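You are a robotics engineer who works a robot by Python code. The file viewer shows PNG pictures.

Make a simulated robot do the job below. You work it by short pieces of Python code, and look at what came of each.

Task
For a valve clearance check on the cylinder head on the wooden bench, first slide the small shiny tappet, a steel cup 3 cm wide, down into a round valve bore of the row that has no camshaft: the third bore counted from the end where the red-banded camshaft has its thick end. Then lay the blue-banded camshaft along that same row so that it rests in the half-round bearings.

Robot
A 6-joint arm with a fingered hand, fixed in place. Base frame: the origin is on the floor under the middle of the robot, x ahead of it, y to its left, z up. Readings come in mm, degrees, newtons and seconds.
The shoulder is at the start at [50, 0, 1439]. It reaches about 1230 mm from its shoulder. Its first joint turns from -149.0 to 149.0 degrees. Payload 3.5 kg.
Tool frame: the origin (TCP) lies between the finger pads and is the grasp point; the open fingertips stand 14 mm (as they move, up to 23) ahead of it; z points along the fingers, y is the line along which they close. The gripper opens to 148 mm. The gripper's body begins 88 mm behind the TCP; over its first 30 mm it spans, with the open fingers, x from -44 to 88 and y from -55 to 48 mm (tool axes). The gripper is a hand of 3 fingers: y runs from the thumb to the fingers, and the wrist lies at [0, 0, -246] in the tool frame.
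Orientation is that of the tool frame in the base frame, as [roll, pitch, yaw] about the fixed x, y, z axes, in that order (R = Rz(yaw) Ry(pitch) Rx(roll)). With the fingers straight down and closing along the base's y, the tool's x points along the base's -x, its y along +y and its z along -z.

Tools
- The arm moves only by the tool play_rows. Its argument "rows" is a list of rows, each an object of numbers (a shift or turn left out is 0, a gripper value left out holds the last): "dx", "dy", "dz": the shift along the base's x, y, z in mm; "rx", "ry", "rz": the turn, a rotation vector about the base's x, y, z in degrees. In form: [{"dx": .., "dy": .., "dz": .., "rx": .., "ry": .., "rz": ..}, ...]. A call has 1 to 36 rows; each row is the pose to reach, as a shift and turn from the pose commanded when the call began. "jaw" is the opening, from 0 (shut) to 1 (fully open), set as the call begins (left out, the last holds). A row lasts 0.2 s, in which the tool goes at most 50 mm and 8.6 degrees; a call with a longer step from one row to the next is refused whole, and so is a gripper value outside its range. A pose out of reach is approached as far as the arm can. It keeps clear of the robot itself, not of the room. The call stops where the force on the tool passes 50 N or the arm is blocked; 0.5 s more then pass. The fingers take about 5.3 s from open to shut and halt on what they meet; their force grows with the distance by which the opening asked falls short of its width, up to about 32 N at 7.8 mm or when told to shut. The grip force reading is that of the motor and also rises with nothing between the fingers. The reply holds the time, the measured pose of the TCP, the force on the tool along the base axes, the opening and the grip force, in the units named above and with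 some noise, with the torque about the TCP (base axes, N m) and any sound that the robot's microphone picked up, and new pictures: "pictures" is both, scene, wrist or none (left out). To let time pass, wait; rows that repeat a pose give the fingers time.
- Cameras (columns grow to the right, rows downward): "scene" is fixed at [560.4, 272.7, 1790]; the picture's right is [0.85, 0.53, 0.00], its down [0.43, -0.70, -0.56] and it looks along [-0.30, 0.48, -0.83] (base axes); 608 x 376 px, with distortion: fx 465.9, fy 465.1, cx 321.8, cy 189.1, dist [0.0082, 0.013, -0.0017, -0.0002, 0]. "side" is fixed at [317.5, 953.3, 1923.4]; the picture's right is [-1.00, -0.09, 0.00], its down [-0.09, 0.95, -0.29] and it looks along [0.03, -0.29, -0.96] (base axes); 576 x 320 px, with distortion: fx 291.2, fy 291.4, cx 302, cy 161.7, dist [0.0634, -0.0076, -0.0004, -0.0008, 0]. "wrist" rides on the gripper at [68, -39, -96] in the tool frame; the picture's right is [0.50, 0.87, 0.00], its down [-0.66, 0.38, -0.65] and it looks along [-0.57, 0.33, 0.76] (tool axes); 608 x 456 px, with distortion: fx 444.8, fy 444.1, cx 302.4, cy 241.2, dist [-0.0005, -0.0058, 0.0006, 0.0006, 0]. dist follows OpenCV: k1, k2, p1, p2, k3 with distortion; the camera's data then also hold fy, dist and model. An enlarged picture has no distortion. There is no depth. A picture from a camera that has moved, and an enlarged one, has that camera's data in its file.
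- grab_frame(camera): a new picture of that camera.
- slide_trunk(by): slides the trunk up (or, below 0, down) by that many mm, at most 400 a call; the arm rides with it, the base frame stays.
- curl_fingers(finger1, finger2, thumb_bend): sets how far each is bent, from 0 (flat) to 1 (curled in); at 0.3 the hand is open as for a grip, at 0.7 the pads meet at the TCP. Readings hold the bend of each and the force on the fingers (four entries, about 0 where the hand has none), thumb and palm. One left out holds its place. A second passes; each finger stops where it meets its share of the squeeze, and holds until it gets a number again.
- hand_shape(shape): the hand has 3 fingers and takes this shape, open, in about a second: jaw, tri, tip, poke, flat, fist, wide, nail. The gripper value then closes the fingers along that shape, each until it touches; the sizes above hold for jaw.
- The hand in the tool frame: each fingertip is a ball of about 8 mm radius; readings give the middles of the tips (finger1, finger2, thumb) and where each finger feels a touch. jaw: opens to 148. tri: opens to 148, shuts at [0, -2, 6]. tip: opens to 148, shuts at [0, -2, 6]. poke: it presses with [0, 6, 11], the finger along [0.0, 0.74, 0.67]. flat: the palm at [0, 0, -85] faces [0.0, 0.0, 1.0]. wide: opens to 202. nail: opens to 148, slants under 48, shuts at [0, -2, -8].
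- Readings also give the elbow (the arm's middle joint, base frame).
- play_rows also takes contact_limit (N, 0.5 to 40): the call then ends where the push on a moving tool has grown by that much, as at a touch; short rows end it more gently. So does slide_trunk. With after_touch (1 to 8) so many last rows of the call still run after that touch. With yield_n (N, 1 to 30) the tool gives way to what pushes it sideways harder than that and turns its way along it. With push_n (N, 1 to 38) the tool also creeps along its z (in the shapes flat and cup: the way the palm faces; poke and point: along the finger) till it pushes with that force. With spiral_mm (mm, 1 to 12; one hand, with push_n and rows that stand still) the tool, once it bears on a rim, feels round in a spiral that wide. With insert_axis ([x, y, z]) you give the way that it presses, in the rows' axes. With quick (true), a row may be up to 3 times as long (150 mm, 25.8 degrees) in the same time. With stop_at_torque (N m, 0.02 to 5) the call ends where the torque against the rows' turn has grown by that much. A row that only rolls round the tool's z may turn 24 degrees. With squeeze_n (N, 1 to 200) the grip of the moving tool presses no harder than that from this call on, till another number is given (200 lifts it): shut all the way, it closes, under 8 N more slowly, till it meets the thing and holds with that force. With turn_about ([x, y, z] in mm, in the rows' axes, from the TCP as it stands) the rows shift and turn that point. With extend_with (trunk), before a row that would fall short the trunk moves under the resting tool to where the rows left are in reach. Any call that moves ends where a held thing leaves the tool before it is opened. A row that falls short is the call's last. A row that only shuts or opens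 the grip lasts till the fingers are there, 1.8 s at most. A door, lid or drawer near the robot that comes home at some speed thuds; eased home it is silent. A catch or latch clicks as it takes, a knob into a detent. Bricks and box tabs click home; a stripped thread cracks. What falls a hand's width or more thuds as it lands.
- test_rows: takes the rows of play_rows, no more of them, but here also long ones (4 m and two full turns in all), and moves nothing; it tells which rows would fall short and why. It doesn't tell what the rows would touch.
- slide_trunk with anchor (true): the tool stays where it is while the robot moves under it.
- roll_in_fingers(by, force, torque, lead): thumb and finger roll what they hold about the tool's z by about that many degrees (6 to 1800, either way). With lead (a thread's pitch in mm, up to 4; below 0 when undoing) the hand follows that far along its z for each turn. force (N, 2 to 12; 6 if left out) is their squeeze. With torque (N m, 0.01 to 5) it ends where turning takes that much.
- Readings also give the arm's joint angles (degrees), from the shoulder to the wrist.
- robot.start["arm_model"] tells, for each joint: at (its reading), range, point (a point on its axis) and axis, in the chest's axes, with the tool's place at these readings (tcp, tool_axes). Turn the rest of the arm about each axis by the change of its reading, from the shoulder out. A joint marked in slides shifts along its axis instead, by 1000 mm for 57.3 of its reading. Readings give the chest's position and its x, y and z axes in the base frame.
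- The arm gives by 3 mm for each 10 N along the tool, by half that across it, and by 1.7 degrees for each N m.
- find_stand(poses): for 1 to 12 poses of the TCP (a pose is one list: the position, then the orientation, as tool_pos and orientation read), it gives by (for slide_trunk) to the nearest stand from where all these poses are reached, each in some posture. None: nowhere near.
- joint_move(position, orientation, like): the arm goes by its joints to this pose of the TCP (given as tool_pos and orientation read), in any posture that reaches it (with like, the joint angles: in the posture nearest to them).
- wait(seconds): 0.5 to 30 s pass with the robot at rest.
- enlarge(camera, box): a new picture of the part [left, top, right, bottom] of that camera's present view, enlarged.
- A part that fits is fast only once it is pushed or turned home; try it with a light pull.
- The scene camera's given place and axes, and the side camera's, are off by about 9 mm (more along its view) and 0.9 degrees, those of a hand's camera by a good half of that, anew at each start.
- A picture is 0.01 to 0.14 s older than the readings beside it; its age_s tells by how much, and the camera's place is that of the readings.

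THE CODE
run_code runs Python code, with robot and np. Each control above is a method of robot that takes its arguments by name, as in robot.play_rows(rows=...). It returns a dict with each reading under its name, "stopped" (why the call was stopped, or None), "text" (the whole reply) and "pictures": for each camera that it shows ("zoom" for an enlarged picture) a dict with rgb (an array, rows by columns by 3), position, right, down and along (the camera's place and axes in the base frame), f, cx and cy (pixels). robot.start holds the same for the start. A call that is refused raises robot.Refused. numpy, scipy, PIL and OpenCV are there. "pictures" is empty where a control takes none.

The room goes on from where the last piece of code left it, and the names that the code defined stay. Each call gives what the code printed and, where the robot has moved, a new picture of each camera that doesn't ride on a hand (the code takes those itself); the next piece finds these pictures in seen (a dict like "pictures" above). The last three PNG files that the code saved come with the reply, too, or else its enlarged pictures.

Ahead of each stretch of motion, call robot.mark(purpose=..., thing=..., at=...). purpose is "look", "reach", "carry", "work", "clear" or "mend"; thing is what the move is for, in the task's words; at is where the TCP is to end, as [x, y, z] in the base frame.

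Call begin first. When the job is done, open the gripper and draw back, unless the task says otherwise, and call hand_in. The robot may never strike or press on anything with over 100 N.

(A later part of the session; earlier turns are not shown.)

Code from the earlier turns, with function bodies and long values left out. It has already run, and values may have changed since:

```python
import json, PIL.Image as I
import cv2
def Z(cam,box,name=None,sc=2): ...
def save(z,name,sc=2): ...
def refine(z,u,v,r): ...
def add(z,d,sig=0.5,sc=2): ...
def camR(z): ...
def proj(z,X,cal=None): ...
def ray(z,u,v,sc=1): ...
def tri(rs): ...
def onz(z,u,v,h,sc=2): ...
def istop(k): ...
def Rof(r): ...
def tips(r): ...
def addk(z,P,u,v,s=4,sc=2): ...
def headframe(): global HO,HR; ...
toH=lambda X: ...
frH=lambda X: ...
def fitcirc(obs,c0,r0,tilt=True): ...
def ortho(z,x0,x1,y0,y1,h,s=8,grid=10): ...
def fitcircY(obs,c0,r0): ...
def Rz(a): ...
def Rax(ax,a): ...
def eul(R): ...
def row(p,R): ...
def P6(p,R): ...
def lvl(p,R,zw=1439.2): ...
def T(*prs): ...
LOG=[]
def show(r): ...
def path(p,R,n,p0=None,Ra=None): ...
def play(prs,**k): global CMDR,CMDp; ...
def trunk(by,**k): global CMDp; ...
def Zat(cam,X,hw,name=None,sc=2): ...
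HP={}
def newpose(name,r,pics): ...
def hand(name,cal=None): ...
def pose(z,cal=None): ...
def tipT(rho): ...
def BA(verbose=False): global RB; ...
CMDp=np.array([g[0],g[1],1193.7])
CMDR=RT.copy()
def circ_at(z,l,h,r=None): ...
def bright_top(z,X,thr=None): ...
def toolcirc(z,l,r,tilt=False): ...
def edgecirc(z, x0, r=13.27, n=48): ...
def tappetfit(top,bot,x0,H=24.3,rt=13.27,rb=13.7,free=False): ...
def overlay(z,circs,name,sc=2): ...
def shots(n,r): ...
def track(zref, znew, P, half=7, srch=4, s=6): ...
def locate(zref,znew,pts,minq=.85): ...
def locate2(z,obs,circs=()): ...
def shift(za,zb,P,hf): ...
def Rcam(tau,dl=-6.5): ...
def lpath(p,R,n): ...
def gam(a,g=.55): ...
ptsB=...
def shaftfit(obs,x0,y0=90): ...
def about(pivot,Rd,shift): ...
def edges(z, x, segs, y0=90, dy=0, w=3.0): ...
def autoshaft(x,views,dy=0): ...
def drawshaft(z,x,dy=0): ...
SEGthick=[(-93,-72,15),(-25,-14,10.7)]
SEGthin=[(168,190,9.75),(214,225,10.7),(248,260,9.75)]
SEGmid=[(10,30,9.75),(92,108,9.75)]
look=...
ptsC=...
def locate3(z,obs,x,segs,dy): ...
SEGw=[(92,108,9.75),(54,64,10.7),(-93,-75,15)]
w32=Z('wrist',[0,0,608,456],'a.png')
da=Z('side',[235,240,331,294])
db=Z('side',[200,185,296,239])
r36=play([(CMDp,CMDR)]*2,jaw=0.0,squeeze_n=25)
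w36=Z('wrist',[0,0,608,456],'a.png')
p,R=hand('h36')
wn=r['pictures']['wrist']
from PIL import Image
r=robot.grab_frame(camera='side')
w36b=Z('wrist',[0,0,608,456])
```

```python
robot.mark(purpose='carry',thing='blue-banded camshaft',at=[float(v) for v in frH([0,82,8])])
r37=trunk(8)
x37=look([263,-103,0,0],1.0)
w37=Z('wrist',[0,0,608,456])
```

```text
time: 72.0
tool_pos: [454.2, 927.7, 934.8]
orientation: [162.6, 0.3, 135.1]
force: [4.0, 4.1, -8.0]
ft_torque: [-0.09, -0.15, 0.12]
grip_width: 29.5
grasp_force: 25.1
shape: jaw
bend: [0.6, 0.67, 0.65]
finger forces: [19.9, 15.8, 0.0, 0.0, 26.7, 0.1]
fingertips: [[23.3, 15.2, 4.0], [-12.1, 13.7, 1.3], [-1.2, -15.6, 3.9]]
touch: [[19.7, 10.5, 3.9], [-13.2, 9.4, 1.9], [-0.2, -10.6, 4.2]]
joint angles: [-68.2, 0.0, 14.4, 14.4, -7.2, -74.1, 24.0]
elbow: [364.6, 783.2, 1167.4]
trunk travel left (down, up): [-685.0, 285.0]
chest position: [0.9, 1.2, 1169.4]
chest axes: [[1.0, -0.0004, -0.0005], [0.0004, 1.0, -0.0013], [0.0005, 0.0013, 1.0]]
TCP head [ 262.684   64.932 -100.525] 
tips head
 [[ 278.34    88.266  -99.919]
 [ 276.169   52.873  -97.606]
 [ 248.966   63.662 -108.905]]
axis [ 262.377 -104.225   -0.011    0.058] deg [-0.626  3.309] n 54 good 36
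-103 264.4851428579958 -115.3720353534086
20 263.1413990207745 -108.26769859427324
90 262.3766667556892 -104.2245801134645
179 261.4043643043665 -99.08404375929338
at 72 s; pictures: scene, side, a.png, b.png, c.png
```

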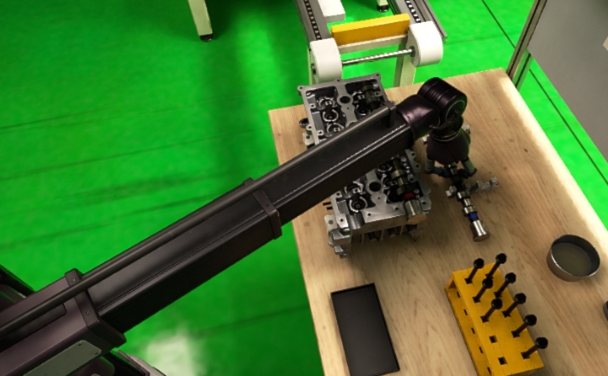

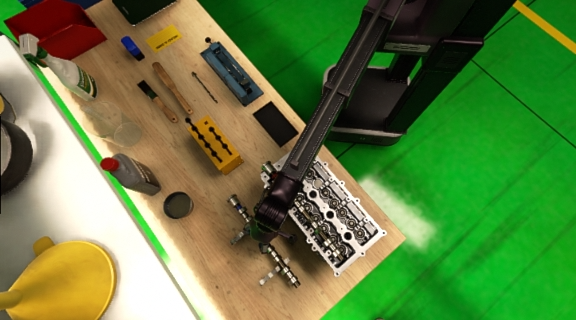

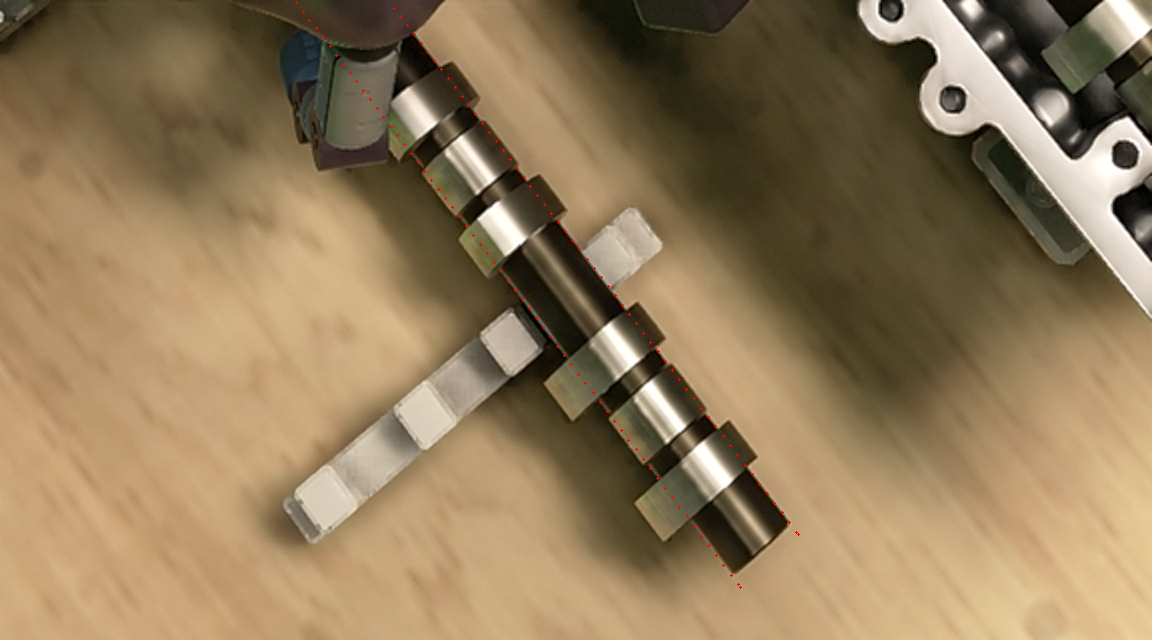

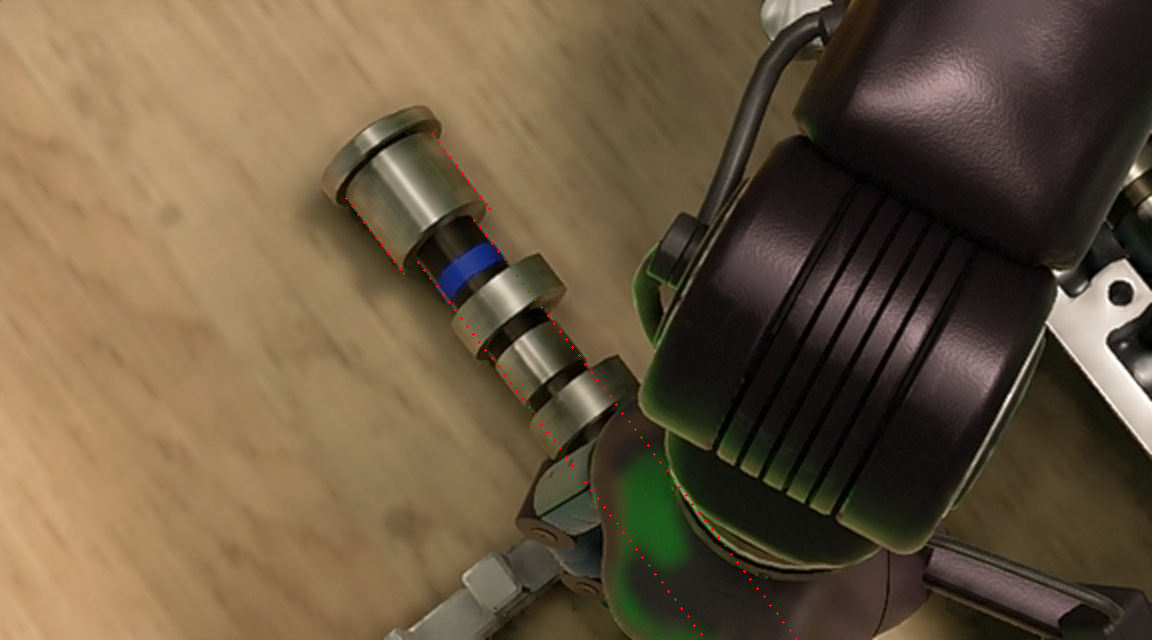

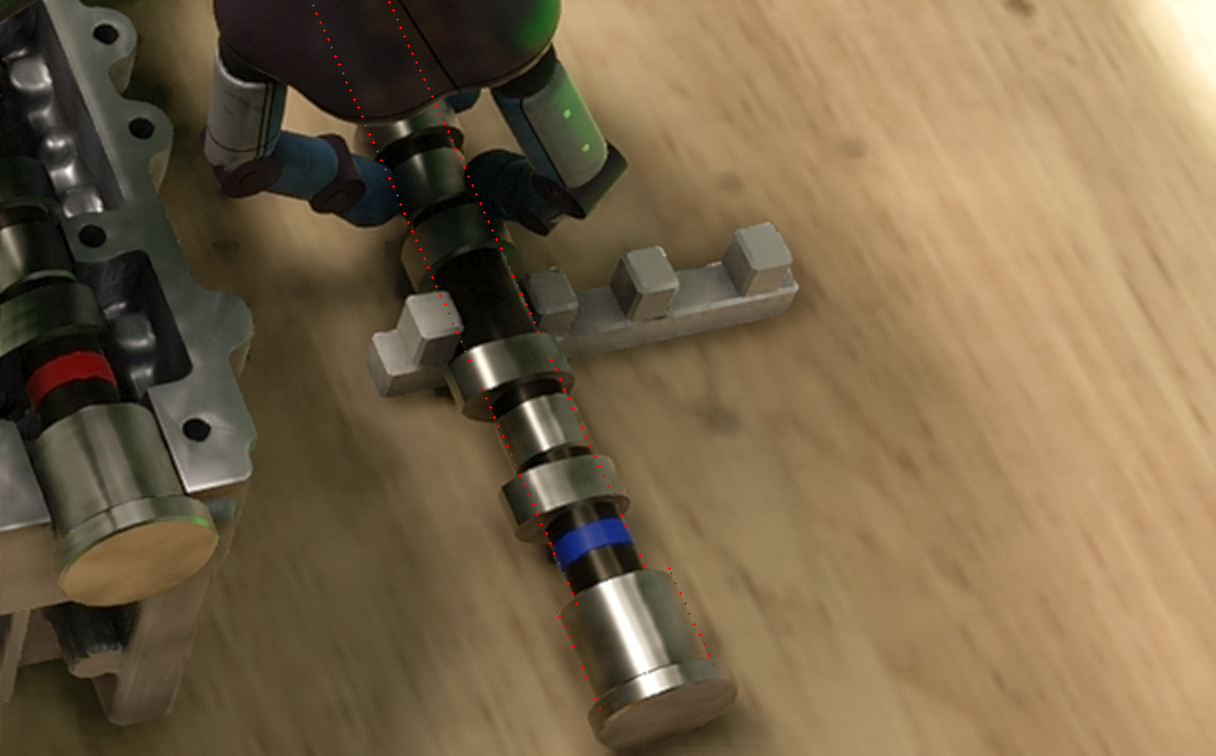

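```python
for r in LOG[-22:]:
    print(r['time'],'TCP',toH(r['tool_pos']).round(1),'F',(np.array(r['force'])@HR).round(1),'Fm',None if r.get('mean force') is None else (np.array(r['mean force'])@HR).round(1),'T',(np.array(r['ft_torque'])@HR).round(3),r['finger forces'],r['bend'])
print(LOG[-1].keys())
Image.fromarray(np.hstack([gam(w36b['rgb'],.6),gam(w37['rgb'],.6)])).resize((1824,684),Image.LANCZOS).save('a.png')
z=Z('wrist',[220,100,440,300]); Image.fromarray(gam(cv2.resize(z['rgb'],None,fx=2,fy=2,interpolation=cv2.INTER_CUBIC),.55)).save('b.png')
z=Z('scene',[435,160,480,188]); Image.fromarray(gam(cv2.resize(z['rgb'],None,fx=2,fy=2,interpolation=cv2.INTER_CUBIC),.55)).save('c.png')
```

```text
34.0 TCP [261.1  92.2 -69. ] F [-1.1 -0.  -1. ] Fm None T [0.021 0.007 0.   ] [0.0, 0.0, 0.1, 0.0, 0.0, 0.1] [0.42, 0.42, 0.43]
36.8 TCP [ 262.3   92.2 -106.7] F [ 0.7 -0.3  0.7] Fm None T [ 0.007 -0.007  0.01 ] [0.1, 0.1, 0.0, 0.0, 0.1, 0.0] [0.42, 0.42, 0.43]
38.2 TCP [ 261.5   93.2 -107. ] F [-3.6 -0.1 -0.2] Fm [ 0.3 -0.2  0.2] T [-0.035 -0.007  0.2  ] [3.4, 5.6, 0.0, 0.1, 12.2, 0.1] [0.55, 0.47, 0.7]
39.1 TCP [ 259.8   93.6 -107.6] F [-3.2  0.9  0. ] Fm [-4.4  0.1 -0.1] T [0.17  0.028 0.31 ] [15.8, 12.7, 0.1, 0.0, 31.6, 0.1] [0.56, 0.46, 0.69]
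40.2 TCP [262.5  93.7 -83.9] F [ 0.2 -0.4 -8. ] Fm None T [-0.071  0.014  0.06 ] [17.5, 9.4, 0.0, 0.0, 26.1, 0.0] [0.56, 0.51, 0.69]
41.5 TCP [259.2  97.8 -83.7] F [ 0.4  0.1 -8. ] Fm None T [-0.085  0.071 -0.08 ] [18.6, 8.4, 0.0, 0.0, 26.8, 0.1] [0.56, 0.51, 0.69]
43.5 TCP [ 256.    96.5 -105.8] F [-7.2 -0.1 -6. ] Fm None T [-0.099  0.127 -0.18 ] [15.3, 4.1, 0.1, 0.0, 26.1, 0.0] [0.54, 0.42, 0.7]
44.3 TCP [ 255.    98.8 -104.8] F [-1.8 -1.8 -5.3] Fm None T [-0.163  0.106 -0.18 ] [16.8, 5.1, 0.0, 0.0, 23.5, 0.0] [0.54, 0.42, 0.7]
45.0 TCP [ 254.2   99.7 -109.5] F [-2.8 -2.3 -5.1] Fm None T [-0.156  0.071 -0.18 ] [17.4, 4.5, 0.0, 0.0, 24.1, 0.0] [0.54, 0.41, 0.71]
47.1 TCP [ 261.2  101.3 -110.3] F [-2.8  2.5 -0.2] Fm None T [-0.007  0.007 -0.09 ] [0.1, 3.7, 0.0, 0.0, 0.1, 0.0] [0.42, 0.32, 0.4]
48.1 TCP [ 260.9  101.8 -107.9] F [-4.2  4.7 -0.8] Fm None T [ 0.127  0.085 -0.19 ] [0.1, 6.5, 0.0, 0.0, 0.0, 0.0] [0.42, 0.31, 0.4]
54.1 TCP [ 263.1  100.3 -109.7] F [0.6 0.2 0.5] Fm [-0.8  1.5  0.2] T [-0.014  0.028  0.04 ] [0.1, 0.1, 0.0, 0.0, 0.0, 0.1] [0.48, 0.48, 0.48]
55.4 TCP [ 269.5   82.3 -106. ] F [ 0.  -0.4  0.5] Fm None T [-0.007  0.007  0.01 ] [0.0, 0.1, 0.0, 0.0, 0.0, 0.0] [0.48, 0.47, 0.48]
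58.0 TCP [ 270.    68.3 -107.3] F [0.5 0.6 0.1] Fm None T [-0.007  0.007  0.02 ] [0.0, 1.6, 0.0, 0.0, 0.1, 0.0] [0.55, 0.56, 0.55]
59.6 TCP [ 265.2   66.1 -100. ] F [0.1 1.8 1.4] Fm None T [-0.057  0.014  0.01 ] [0.0, 1.8, 0.0, 0.0, 0.0, 0.0] [0.55, 0.55, 0.55]
60.5 TCP [ 265.3   67.4 -105. ] F [-0.9  2.3  3.8] Fm None T [-0.127 -0.085  0.04 ] [0.1, 4.6, 0.0, 0.0, 0.1, 0.0] [0.55, 0.55, 0.55]
63.1 TCP [ 264.7   66.1 -106.1] F [0.4 2.5 0.5] Fm [0.8 1.7 1.7] T [-0.007  0.021  0.14 ] [8.8, 7.0, 0.1, 0.1, 11.6, 0.1] [0.57, 0.59, 0.64]
66.1 TCP [ 258.9   71.2 -106.3] F [ 4.5 11.   3.9] Fm None T [-0.198 -0.071  0.38 ] [1.3, 11.2, 0.1, 0.1, 0.0, 0.0] [0.54, 0.51, 0.54]
67.0 TCP [ 260.    72.  -107.7] F [ 5.5 12.3 10.5] Fm None T [-0.332 -0.219  0.37 ] [2.9, 15.2, 0.1, 0.0, 0.1, 0.1] [0.54, 0.51, 0.54]
68.2 TCP [ 260.4   65.9 -107.3] F [4.5 2.1 1.8] Fm [5.2 5.5 6.2] T [-0.127 -0.042  0.12 ] [1.9, 5.8, 0.1, 0.0, 0.1, 0.0] [0.55, 0.56, 0.56]
71.0 TCP [ 261.5   66.6 -108.8] F [5.4 2.9 0.3] Fm [3.9 2.3 2.4] T [-0.156 -0.028  0.1  ] [21.3, 16.3, 0.0, 0.0, 25.0, 0.1] [0.58, 0.68, 0.66]
72.0 TCP [ 262.7   64.9 -100.5] F [ 5.7  0.1 -8. ] Fm None T [-0.17  -0.042  0.12 ] [19.9, 15.8, 0.0, 0.0, 26.7, 0.1] [0.6, 0.67, 0.65]
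dict_keys(['stopped', 'text', 'time', 'tool_pos', 'orientation', 'force', 'ft_torque', 'grip_width', 'grasp_force', 'shape', 'bend', 'finger forces', 'fingertips', 'touch', 'joint angles', 'elbow', 'trunk travel left (down, up)', 'chest position', 'chest axes', 'pictures'])
at 72 s; pictures: a.png, b.png, c.png
```

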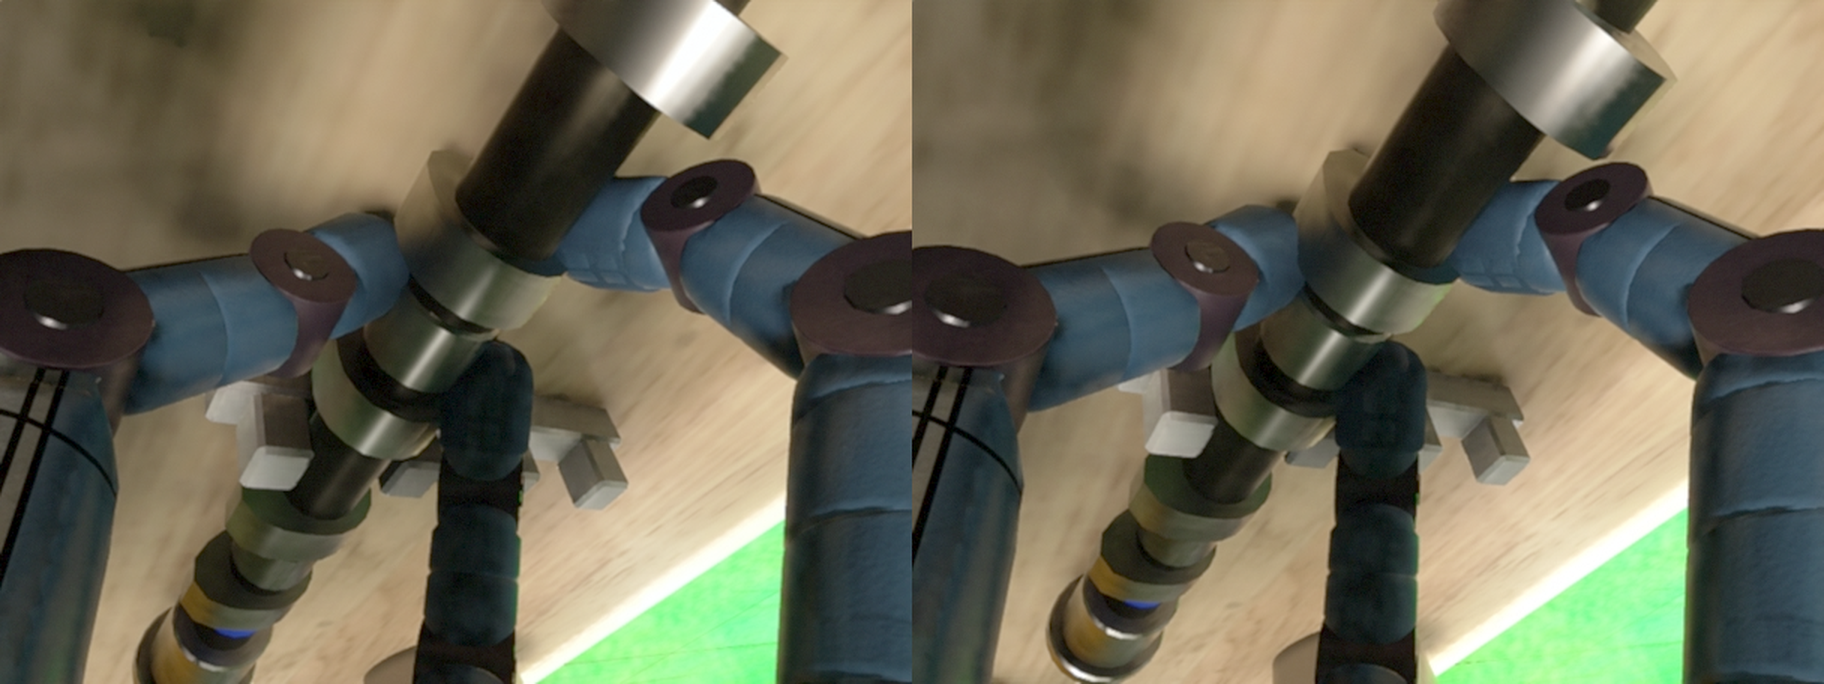

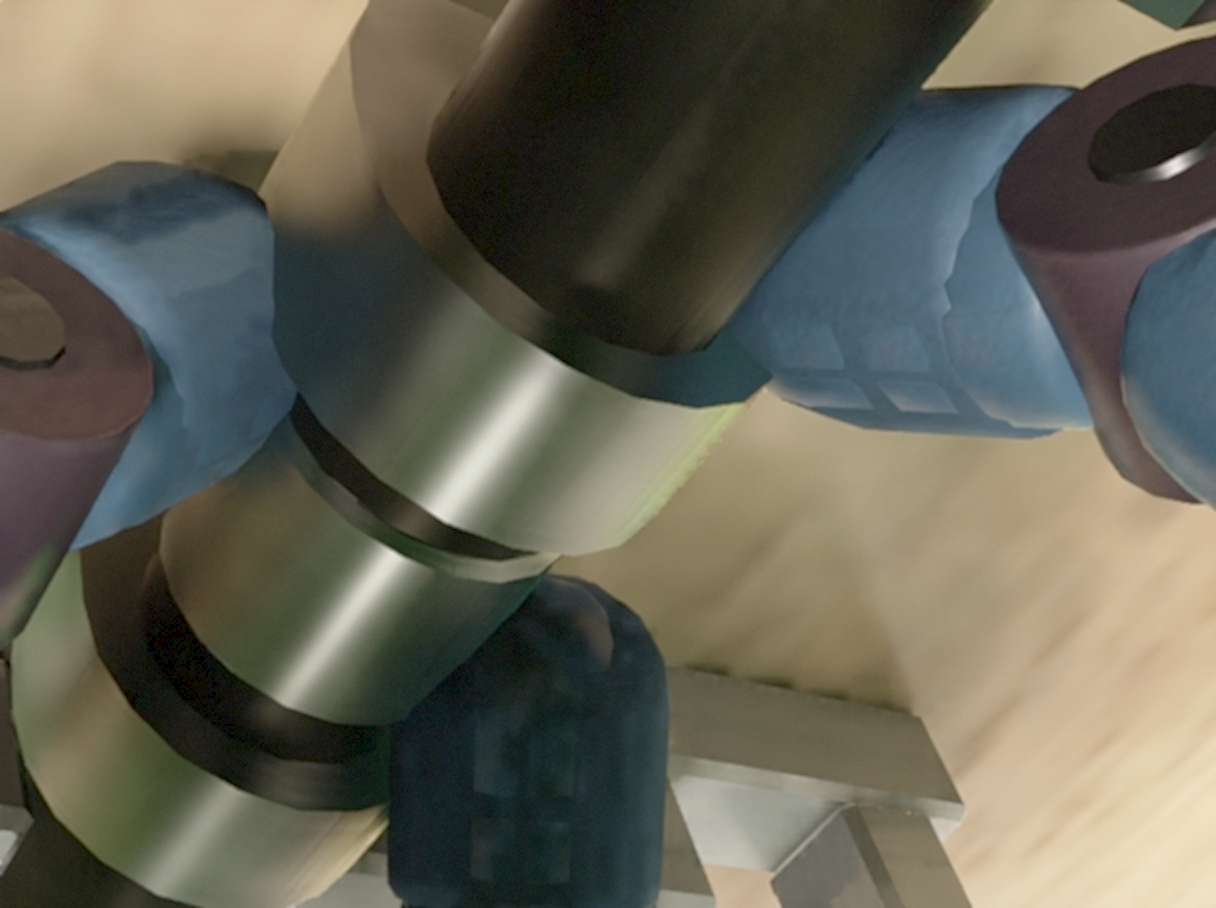

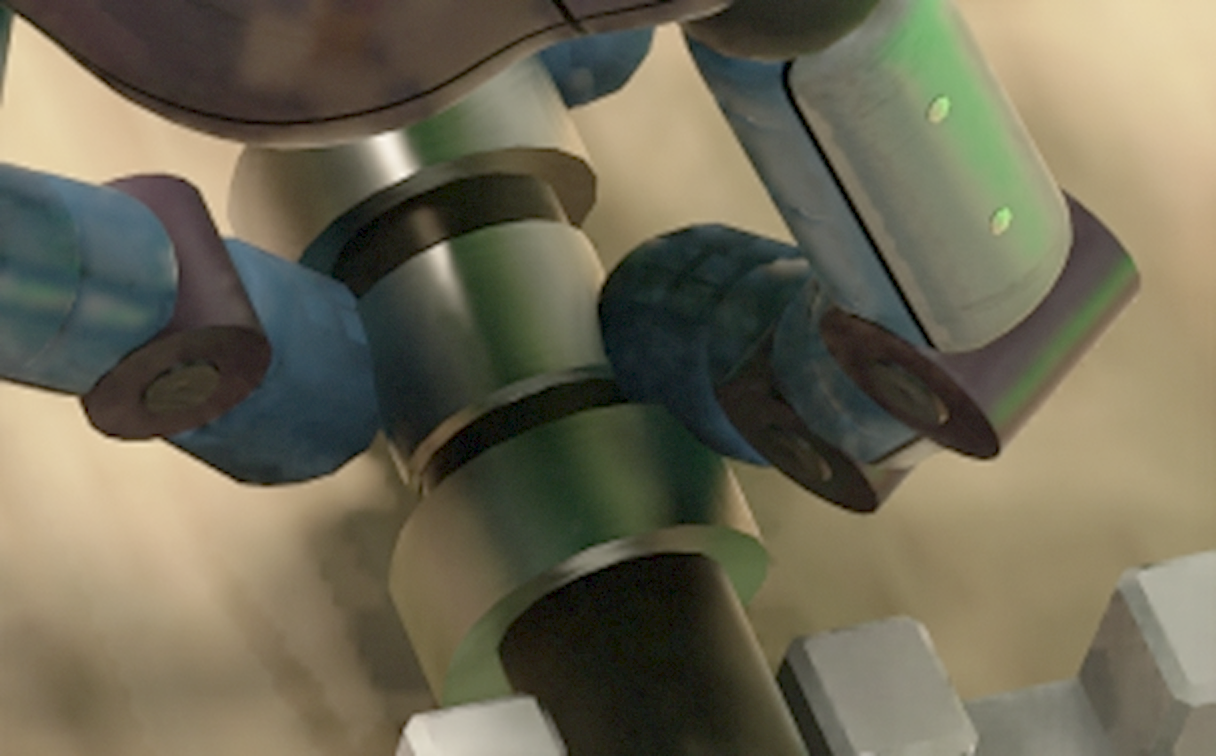

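```python
print(list(HP.keys()))
print([k for k,_,_ in ptsB],[k for k,_,_ in ptsC])
newpose('h36b',LOG[-2],[w36b]); locate(w32,w36b,ptsC,.8)
newpose('h37',r37,[w37]); locate(w32,w37,ptsC,.8)
for r in LOG[-22:]:
    t=np.array(r['fingertips']); U=np.array([[.866,.5],[-.866,.5],[0,-1]]); T=np.array([[-.5,.866],[.5,.866],[1,0]])
    print(r['time'],' | '.join('rad %5.1f tan %5.1f z %4.1f b %.2f (%.0f) F %4.1f'%(t[i,:2]@U[i],t[i,:2]@T[i],t[i,2],r['bend'][i],8+(0.7-r['bend'][i])*185,r['finger forces'][[0,1,4][i]]) for i in range(3)))
```

```text
['h0', 'h1', 'h3', 'h4', 'h5', 'h6', 'h8', 'h9', 'h10', 'h11', 'h12', 'h13', 'h14', 'h15', 'h16', 'h17', 'h18', 'h19', 'h20', 'h21', 'h22', 'h23', 'h25', 'h26', 'h27', 'h28', 'h29', 'h30', 'h31', 'h32', 'h33', 'h34', 'h35', 'h36']
['S1a', 'S1d', 'k1', 'k2', 'k3', 'w2'] ['S1a', 'S1d', 'k1', 'k3', 'L4', 'L3', 'J', 'blue']
h36b [453.508 927.985 926.326] [452.2, 928.0, 926.5] [162.777   0.188 135.254] [162.7, 0.1, 135.2]
[('S1a', 0.98, 0.06), ('S1d', 0.98, 0.22), ('k3', 0.93, 1.82), ('L4', 0.98, 16.91), ('blue', 0.99, 9.25)] [-1.761 -0.619  1.441 -0.006 -0.001  0.017]
hand [ 260.256   66.898 -107.471] [162.743   0.149 135.245]
h37 [454.71  927.855 934.831] [454.2, 927.7, 934.8] [162.79    0.204 135.193] [162.6, 0.3, 135.1]
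[('S1a', 0.99, 0.09), ('S1d', 0.98, 0.25), ('k3', 0.96, 0.08), ('J', 0.8, 17.02), ('blue', 0.97, 9.23)] [-1.006 -0.548  0.095 -0.015  0.028  0.058]
hand [ 261.82    65.13  -100.415] [162.725   0.244 135.204]
34.0 rad  60.0 tan   0.6 z  5.6 b 0.42 (60) F  0.0 | rad  59.7 tan   0.3 z  5.8 b 0.42 (60) F  0.0 | rad  59.3 tan  -0.6 z  7.0 b 0.43 (58) F  0.0
36.8 rad  60.0 tan   0.6 z  5.6 b 0.42 (60) F  0.1 | rad  59.7 tan   0.3 z  5.8 b 0.42 (60) F  0.1 | rad  59.3 tan  -0.6 z  7.0 b 0.43 (58) F  0.1
38.2 rad  36.0 tan   1.8 z  7.7 b 0.55 (36) F  3.4 | rad  50.5 tan   1.0 z  6.8 b 0.47 (51) F  5.6 | rad   9.9 tan  -0.5 z  7.8 b 0.70 (8) F 12.2
39.1 rad  35.0 tan   2.6 z  7.0 b 0.56 (34) F 15.8 | rad  51.7 tan   1.4 z  5.1 b 0.46 (52) F 12.7 | rad  10.2 tan   0.6 z  6.6 b 0.69 (10) F 31.6
40.2 rad  33.9 tan   4.5 z  7.1 b 0.56 (34) F 17.5 | rad  43.6 tan  -2.2 z  3.6 b 0.51 (43) F  9.4 | rad  10.2 tan   0.6 z  6.6 b 0.69 (10) F 26.1
41.5 rad  33.9 tan   4.5 z  7.1 b 0.56 (34) F 18.6 | rad  44.0 tan  -3.8 z  3.7 b 0.51 (43) F  8.4 | rad  10.2 tan   0.6 z  6.6 b 0.69 (10) F 26.8
43.5 rad  37.8 tan   6.9 z  6.5 b 0.54 (38) F 15.3 | rad  59.3 tan   1.7 z  7.0 b 0.42 (60) F  4.1 | rad   5.1 tan   0.1 z  3.7 b 0.70 (8) F 26.1
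44.3 rad  36.3 tan   8.7 z  7.3 b 0.54 (38) F 16.8 | rad  60.5 tan   2.0 z  6.7 b 0.42 (60) F  5.1 | rad   5.2 tan   0.0 z  3.0 b 0.70 (8) F 23.5
45.0 rad  36.3 tan   8.7 z  7.3 b 0.54 (38) F 17.4 | rad  60.4 tan   1.8 z  7.4 b 0.41 (62) F  4.5 | rad   3.8 tan   0.1 z  2.9 b 0.71 (6) F 24.1
47.1 rad  60.2 tan  -0.5 z  6.0 b 0.42 (60) F  0.1 | rad  77.5 tan  -1.0 z  7.5 b 0.32 (78) F  3.7 | rad  59.4 tan  -0.6 z  5.7 b 0.40 (63) F  0.1
48.1 rad  60.2 tan  -0.5 z  6.0 b 0.42 (60) F  0.1 | rad  79.6 tan  -1.6 z  7.0 b 0.31 (80) F  6.5 | rad  59.4 tan  -0.6 z  5.7 b 0.40 (63) F  0.0
54.1 rad  49.7 tan  -0.4 z  6.2 b 0.48 (49) F  0.1 | rad  49.7 tan   0.2 z  6.3 b 0.48 (49) F  0.1 | rad  48.9 tan  -0.2 z  5.9 b 0.48 (49) F  0.0
55.4 rad  49.7 tan  -0.4 z  6.2 b 0.48 (49) F  0.0 | rad  49.7 tan   0.2 z  6.3 b 0.47 (51) F  0.1 | rad  48.9 tan  -0.2 z  5.9 b 0.48 (49) F  0.0
58.0 rad  34.6 tan   0.8 z  6.2 b 0.55 (36) F  0.0 | rad  33.3 tan   0.9 z  5.4 b 0.56 (34) F  1.6 | rad  36.4 tan   0.7 z  5.8 b 0.55 (36) F  0.1
59.6 rad  34.6 tan   0.8 z  6.2 b 0.55 (36) F  0.0 | rad  34.7 tan  -2.3 z  5.4 b 0.55 (36) F  1.8 | rad  36.4 tan   0.7 z  5.8 b 0.55 (36) F  0.0
60.5 rad  35.5 tan   0.2 z  5.9 b 0.55 (36) F  0.1 | rad  36.0 tan   1.2 z  5.7 b 0.55 (36) F  4.6 | rad  36.4 tan   0.7 z  5.8 b 0.55 (36) F  0.1
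63.1 rad  31.6 tan  -0.1 z  5.4 b 0.57 (32) F  8.8 | rad  29.4 tan   4.1 z  4.0 b 0.59 (28) F  7.0 | rad  17.4 tan   0.2 z  4.8 b 0.64 (19) F 11.6
66.1 rad  37.6 tan   1.0 z  6.1 b 0.54 (38) F  1.3 | rad  42.3 tan   3.5 z  6.0 b 0.51 (43) F 11.2 | rad  36.4 tan  -0.1 z  5.3 b 0.54 (38) F  0.0
67.0 rad  37.6 tan   1.0 z  6.1 b 0.54 (38) F  2.9 | rad  43.1 tan   2.7 z  6.1 b 0.51 (43) F 15.2 | rad  36.4 tan  -0.1 z  5.3 b 0.54 (38) F  0.1
68.2 rad  35.6 tan   1.0 z  6.2 b 0.55 (36) F  1.9 | rad  35.0 tan   4.7 z  6.6 b 0.56 (34) F  5.8 | rad  31.8 tan  -0.5 z  4.9 b 0.56 (34) F  0.1
71.0 rad  30.0 tan   2.2 z  5.0 b 0.58 (30) F 21.3 | rad  16.2 tan  10.1 z  0.1 b 0.68 (12) F 16.3 | rad  12.9 tan   0.0 z  5.5 b 0.66 (15) F 25.0
72.0 rad  27.8 tan   1.5 z  4.0 b 0.60 (26) F 19.9 | rad  17.3 tan   5.8 z  1.3 b 0.67 (14) F 15.8 | rad  15.6 tan  -1.2 z  3.9 b 0.65 (17) F 26.7
at 72 s; pictures: none, as the robot has not moved
```

```python
def strip(z,x,ya,yb,dy=0,s=8,hw=26,lift=0):
    # picture unrolled on the plane through the shaft axis that faces the camera
    cam=toH(pose(z)[0]);a=np.array([x[2],1,x[3]]);a=a/np.linalg.norm(a);c=np.array([x[0],90,x[1]])
    n=np.cross(a,c-cam);n/=np.linalg.norm(n);n*=np.sign(n[0]);up=np.cross(n,a)
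    ys=np.arange(ya,yb,1/s);ts=np.arange(-hw,hw,1/s);Y,T=np.meshgrid(ys,ts)
    uv=proj(z,frH(c+(Y+dy-90)[...,None]*a+T[...,None]*n+lift*up)).astype(np.float32)
    im=gam(cv2.remap(z['rgb'],uv[...,0],uv[...,1],cv2.INTER_CUBIC),.7).copy()
    for y0,y1,r in PROF:
        for sg in (1,-1):
            for y in np.linspace(y0,y1,max(2,int((y1-y0)/1.5))): cv2.circle(im,(int((y-ya)*s),int((sg*r+hw)*s)),1,(255,0,0),-1)
            for y in (y0,y1):
                for t in np.arange(9.75,r+.1,1): cv2.circle(im,(int((y-ya)*s),int((sg*t+hw)*s)),1,(0,255,255),-1)
    return im
JJ=[-19.7,59.7,139.1,218.6]
PROF=[(-103,-97,18),(-97,-68.5,15),(-68.5,262.3,9.75)]+[(j-7.5,j+7.5,10.7) for j in JJ]+[(j-25.1,j-12.5,13.4) for j in JJ]+[(j+12.7,j+25.2,13.4) for j in JJ]
x37=autoshaft(x37,[(da,SEGthin),(db,SEGthick),(sa,SEGthick+SEGmid),(w37,SEGw)],-3)
I.fromarray(np.vstack([strip(da,x37,110,270,-3),strip(db,x37,-110,50,-3)])).save('a.png')
I.fromarray(np.vstack([strip(sa,x37,-110,100,-3,s=6),strip(w37,x37,-70,140,-3,s=6)])).save('b.png')
```

```text
axis [ 262.364 -103.983   -0.011    0.058] deg [-0.639  3.304] n 72 good 48
at 72 s; pictures: a.png, b.png
```

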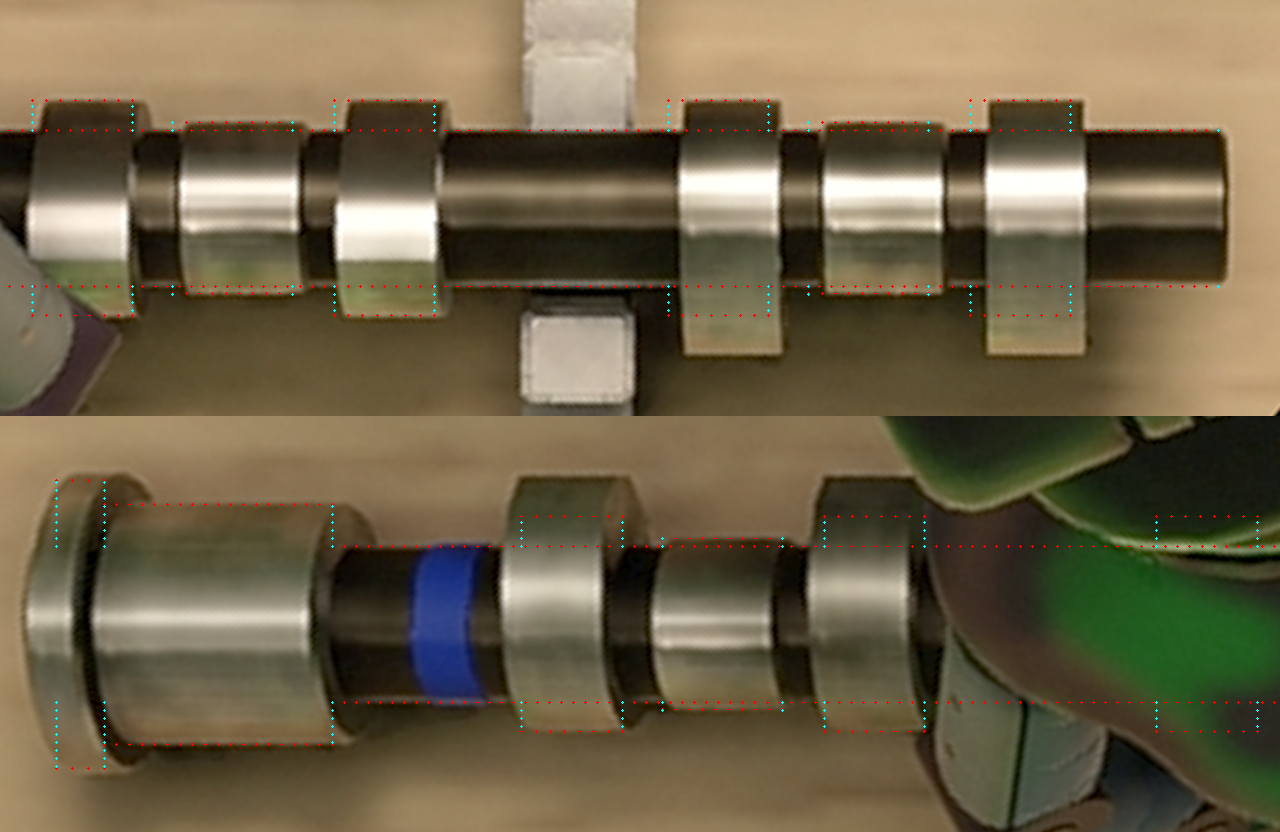

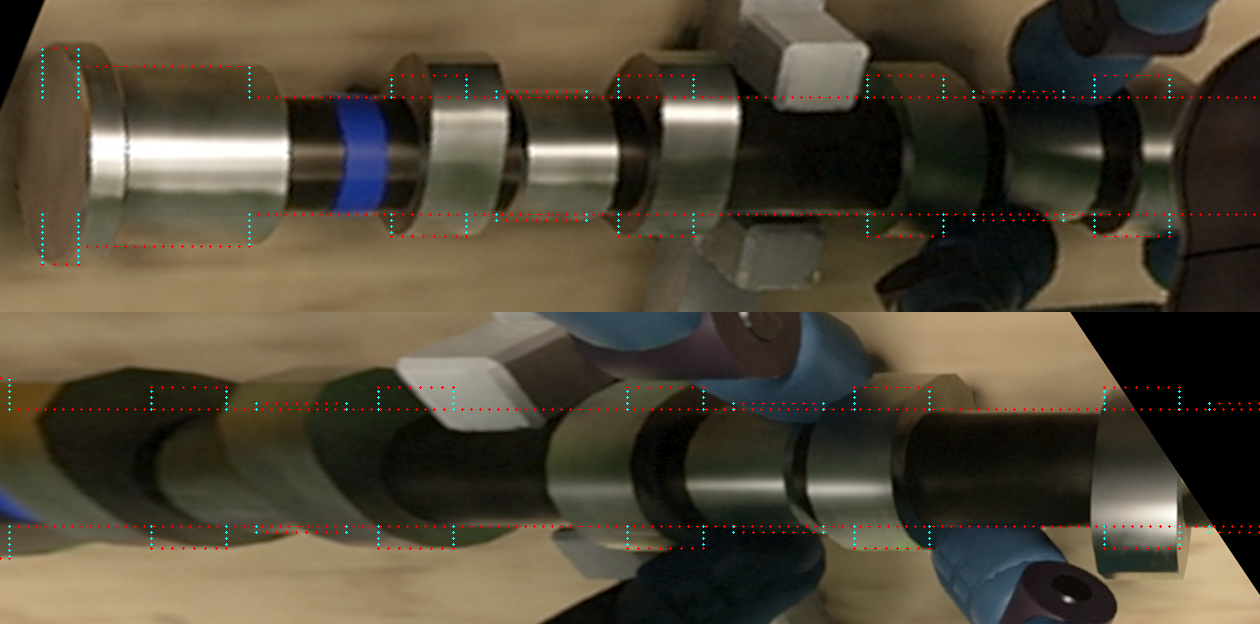

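```python
JJ=[-19.9,59.7,139.5,219.3]
PROF=[(-103,-97,18),(-97,-68.5,15),(-68.5,262.6,9.75)]+[(j-7.5,j+7.5,10.7) for j in JJ]+[(j-25.1,j-12.5,13.4) for j in JJ]+[(j+12.7,j+25.2,13.4) for j in JJ]
def look2(x0,dy,name):
    global da,db,sa
    w=Z('wrist',[0,0,608,456]); newpose(name,LOG[-1],[w]); locate(w32,w,ptsC[:4],.8)
    da=Z('side',[235,240,331,294]); db=Z('side',[200,185,296,239]); sa=Z('scene',[400,150,550,243])
    x=autoshaft(np.array(x0),[(da,SEGthin),(db,SEGthick),(sa,SEGthick+SEGmid),(w,SEGw)],dy)
    print([(y,round(x[0]+x[2]*(y-90),1),round(x[1]+x[3]*(y-90),1)) for y in (-103,20,68,179)])
    I.fromarray(np.vstack([strip(da,x,110,270,dy),strip(db,x,-110,50,dy)])).save('a.png')
    I.fromarray(np.vstack([strip(sa,x,-40,120,dy),strip(w,x,-20,140,dy)])).save('b.png')
    I.fromarray(gam(cv2.resize(w['rgb'],None,fx=2,fy=2,interpolation=cv2.INTER_CUBIC),.6)).save('c.png')
    return x,w
robot.mark(purpose='mend',thing='blue-banded camshaft',at=[float(v) for v in frH([261,70,-108])])
r38=trunk(-8)
x38,w38=look2([263.3,-109.85,0,0],-1,'h38')
```

```text
time: 73.0
tool_pos: [454.2, 926.7, 926.7]
orientation: [162.5, 0.5, 135.1]
force: [5.2, 7.1, 3.3]
ft_torque: [-0.16, -0.22, 0.06]
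grip_width: 30.0
grasp_force: 25.1
shape: jaw
bend: [0.6, 0.67, 0.65]
finger forces: [24.1, 20.4, 0.0, 0.0, 29.0, 0.0]
fingertips: [[23.3, 15.2, 4.0], [-12.3, 15.7, 0.8], [-0.4, -15.1, 4.5]]
touch: [[20.8, 10.9, 3.1], [-13.3, 9.5, 2.3], [-0.3, -10.6, 3.6]]
joint angles: [-68.2, 0.0, 14.4, 14.4, -7.5, -74.1, 24.1]
elbow: [363.5, 781.6, 1163.6]
trunk travel left (down, up): [-677.0, 293.0]
chest position: [0.2, 0.8, 1162.0]
chest axes: [[1.0, -0.0001, -0.0002], [0.0001, 1.0, -0.0006], [0.0002, 0.0006, 1.0]]
TCP head [ 261.977   64.225 -108.625] 
tips head
 [[ 277.632   87.561 -108.073]
 [ 277.214   51.989 -104.56 ]
 [ 248.93    63.723 -117.454]]
h38 [454.12  927.091 927.663] [454.2, 926.7, 926.7] [162.404   0.444 135.065] [162.5, 0.5, 135.1]
[('S1a', 0.98, 0.06), ('S1d', 0.98, 0.34), ('k3', 0.98, 0.15)] [-0.453  0.317  1.641 -0.03   0.014  0.043]
hand [ 261.991   64.936 -106.503] [162.483   0.483 135.126]
axis [ 263.06  -110.005    0.       0.003] deg [0.006 0.151] n 72 good 47
[(-103, np.float64(263.0), np.float64(-110.5)), (20, np.float64(263.1), np.float64(-110.2)), (68, np.float64(263.1), np.float64(-110.1)), (179, np.float64(263.1), np.float64(-109.8))]
at 73 s; pictures: scene, side, a.png, b.png, c.png
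```

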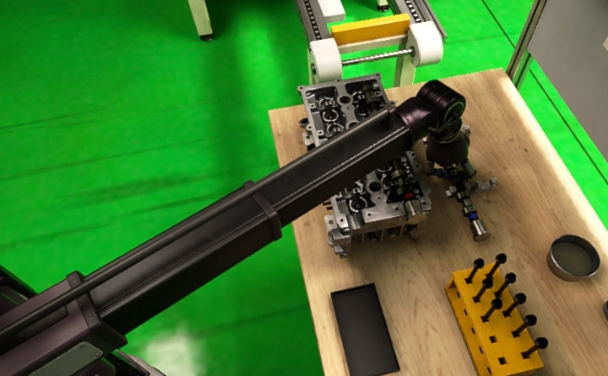

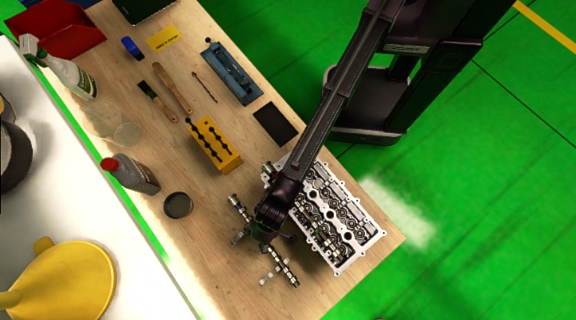

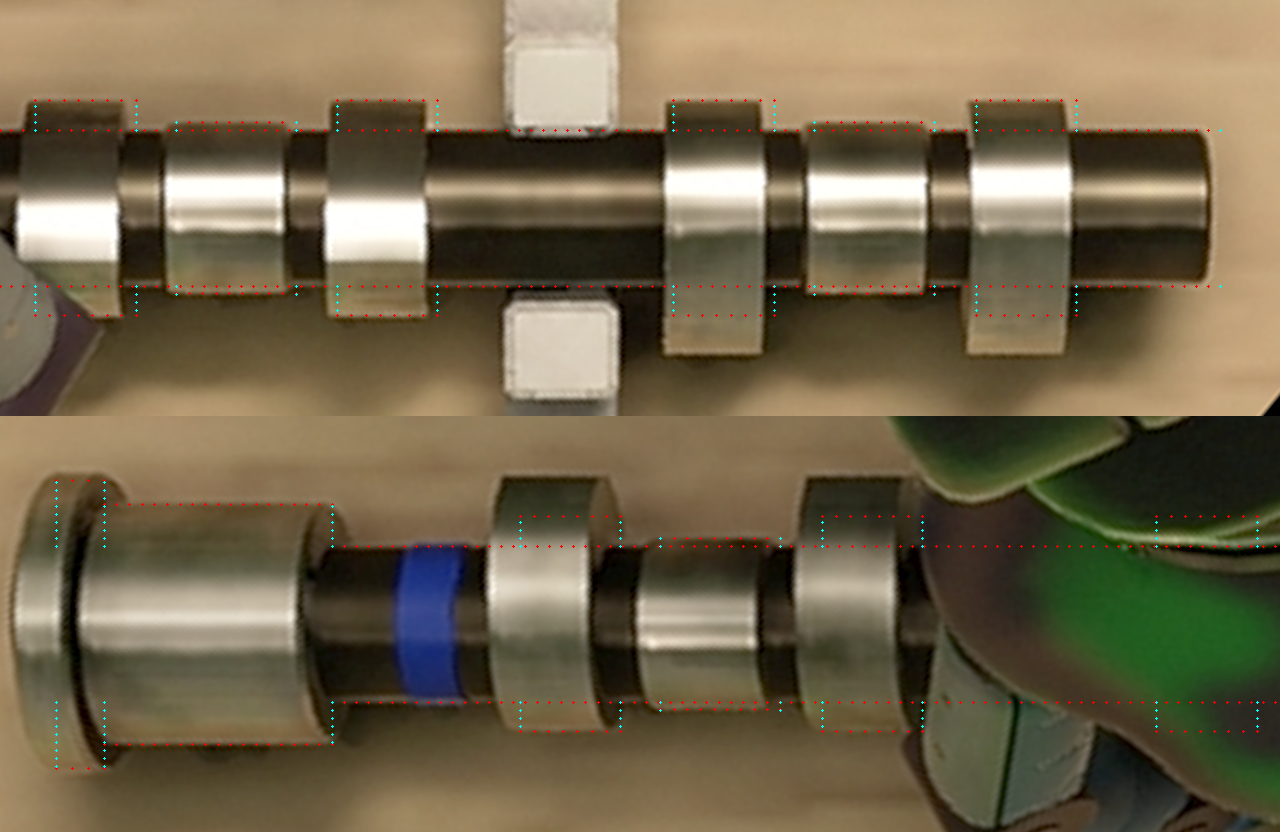

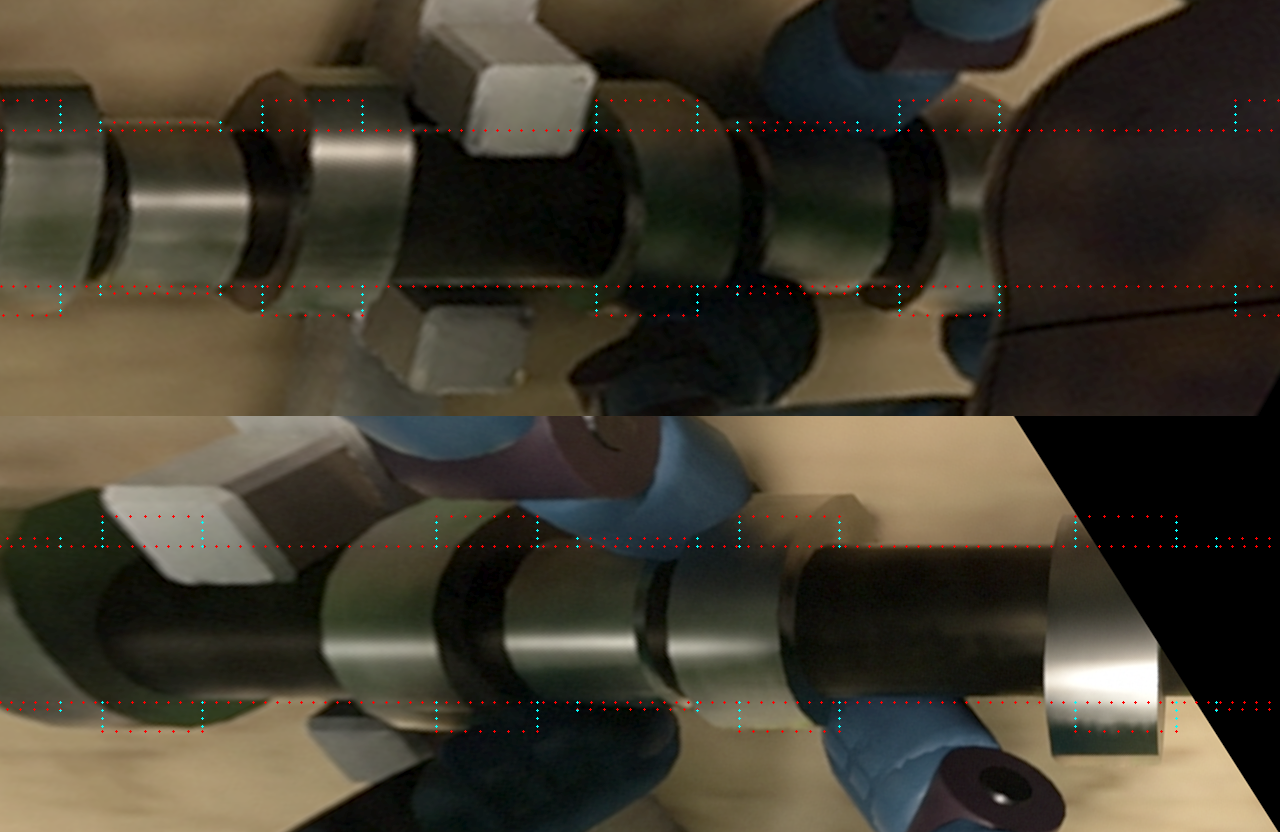

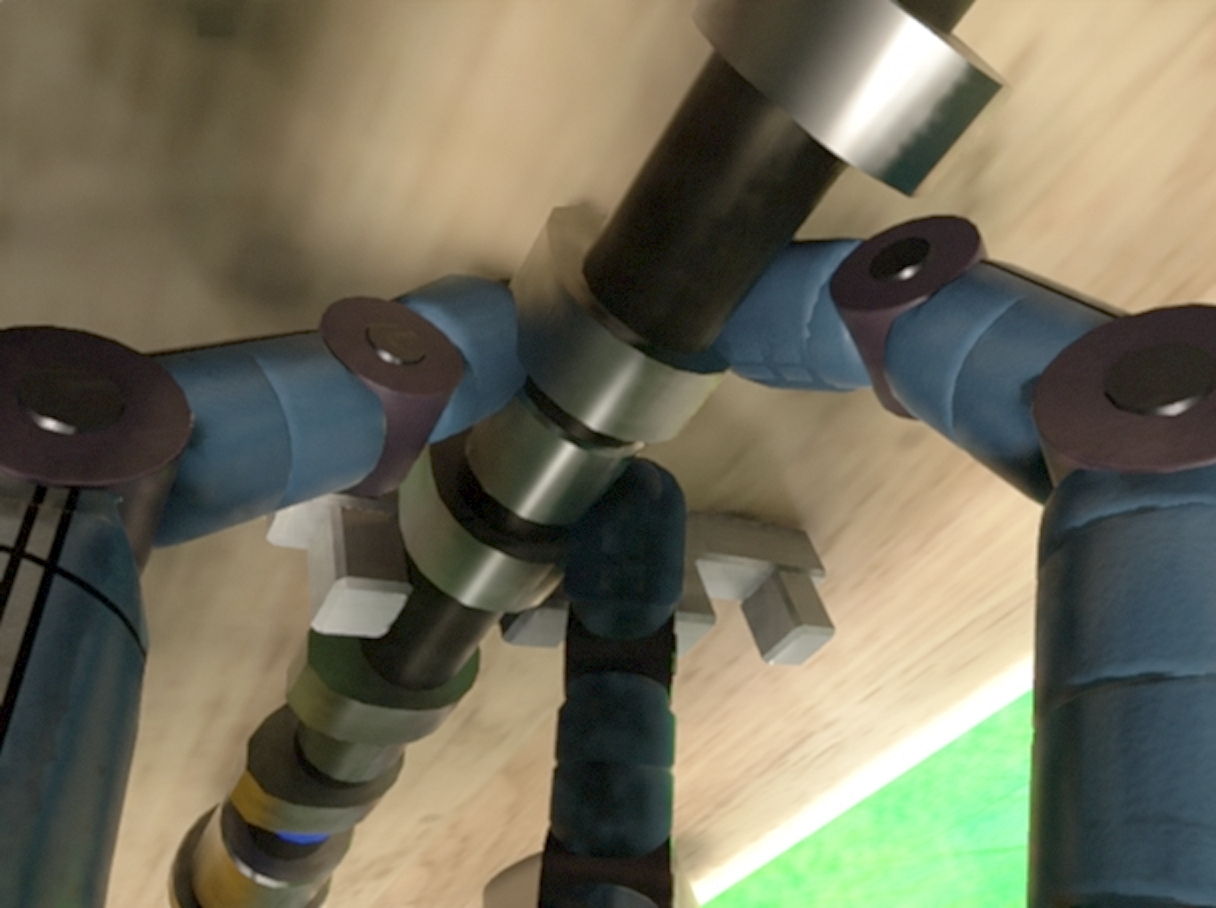

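```python
r39=play(lpath(frH(toH(CMDp)+[3.5,7,0]),CMDR,3))
x39,w39=look2([263.3,-109.85,0,0],4,'h39')
```

```text
time: 74.2
tool_pos: [451.8, 930.6, 927.2]
orientation: [162.6, 0.6, 135.1]
force: [4.4, -1.6, 1.6]
ft_torque: [-0.15, -0.27, 0.07]
grip_width: 30.0
grasp_force: 24.9
shape: jaw
bend: [0.61, 0.67, 0.65]
finger forces: [22.2, 17.4, 0.1, 0.1, 33.6, 0.0]
fingertips: [[21.9, 14.1, 3.2], [-13.5, 14.3, 0.9], [-0.1, -15.7, 4.5]]
touch: [[20.3, 9.9, 4.2], [-13.0, 9.4, 2.4], [1.4, -12.4, 4.1]]
joint angles: [-68.5, 0.0, 14.5, 14.5, -7.6, -74.3, 24.3]
elbow: [360.5, 790.5, 1164.1]
joints allow a turn about the tool's z of: [140.0, -190.0]
trunk travel left (down, up): [-677.0, 293.0]
chest position: [-0.0, -0.6, 1162.8]
chest axes: [[1.0, -0.0004, -0.0003], [0.0004, 1.0, 0.0], [0.0003, 0.0, 1.0]]
TCP head [ 263.037   68.68  -108.125] 
tips head
 [[ 277.407   90.618 -107.192]
 [ 276.977   55.243 -104.567]
 [ 249.401   68.46  -117.113]]
h39 [451.344 931.371 927.978] [451.8, 930.6, 927.2] [162.676   0.636 135.148] [162.6, 0.6, 135.1]
[('S1a', 0.98, 0.09), ('S1d', 0.99, 0.13), ('k3', 0.99, 0.08)] [-0.077 -0.693  1.584 -0.023  0.024  0.024]
hand [ 262.604   68.678 -106.152] [162.671   0.617 135.148]
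axis [ 263.125 -110.757    0.001   -0.003] deg [ 0.052 -0.159] n 72 good 40
[(-103, np.float64(262.9), np.float64(-110.2)), (20, np.float64(263.1), np.float64(-110.6)), (68, np.float64(263.1), np.float64(-110.7)), (179, np.float64(263.2), np.float64(-111.0))]
at 74 s; pictures: scene, side, a.png, b.png, c.png
```

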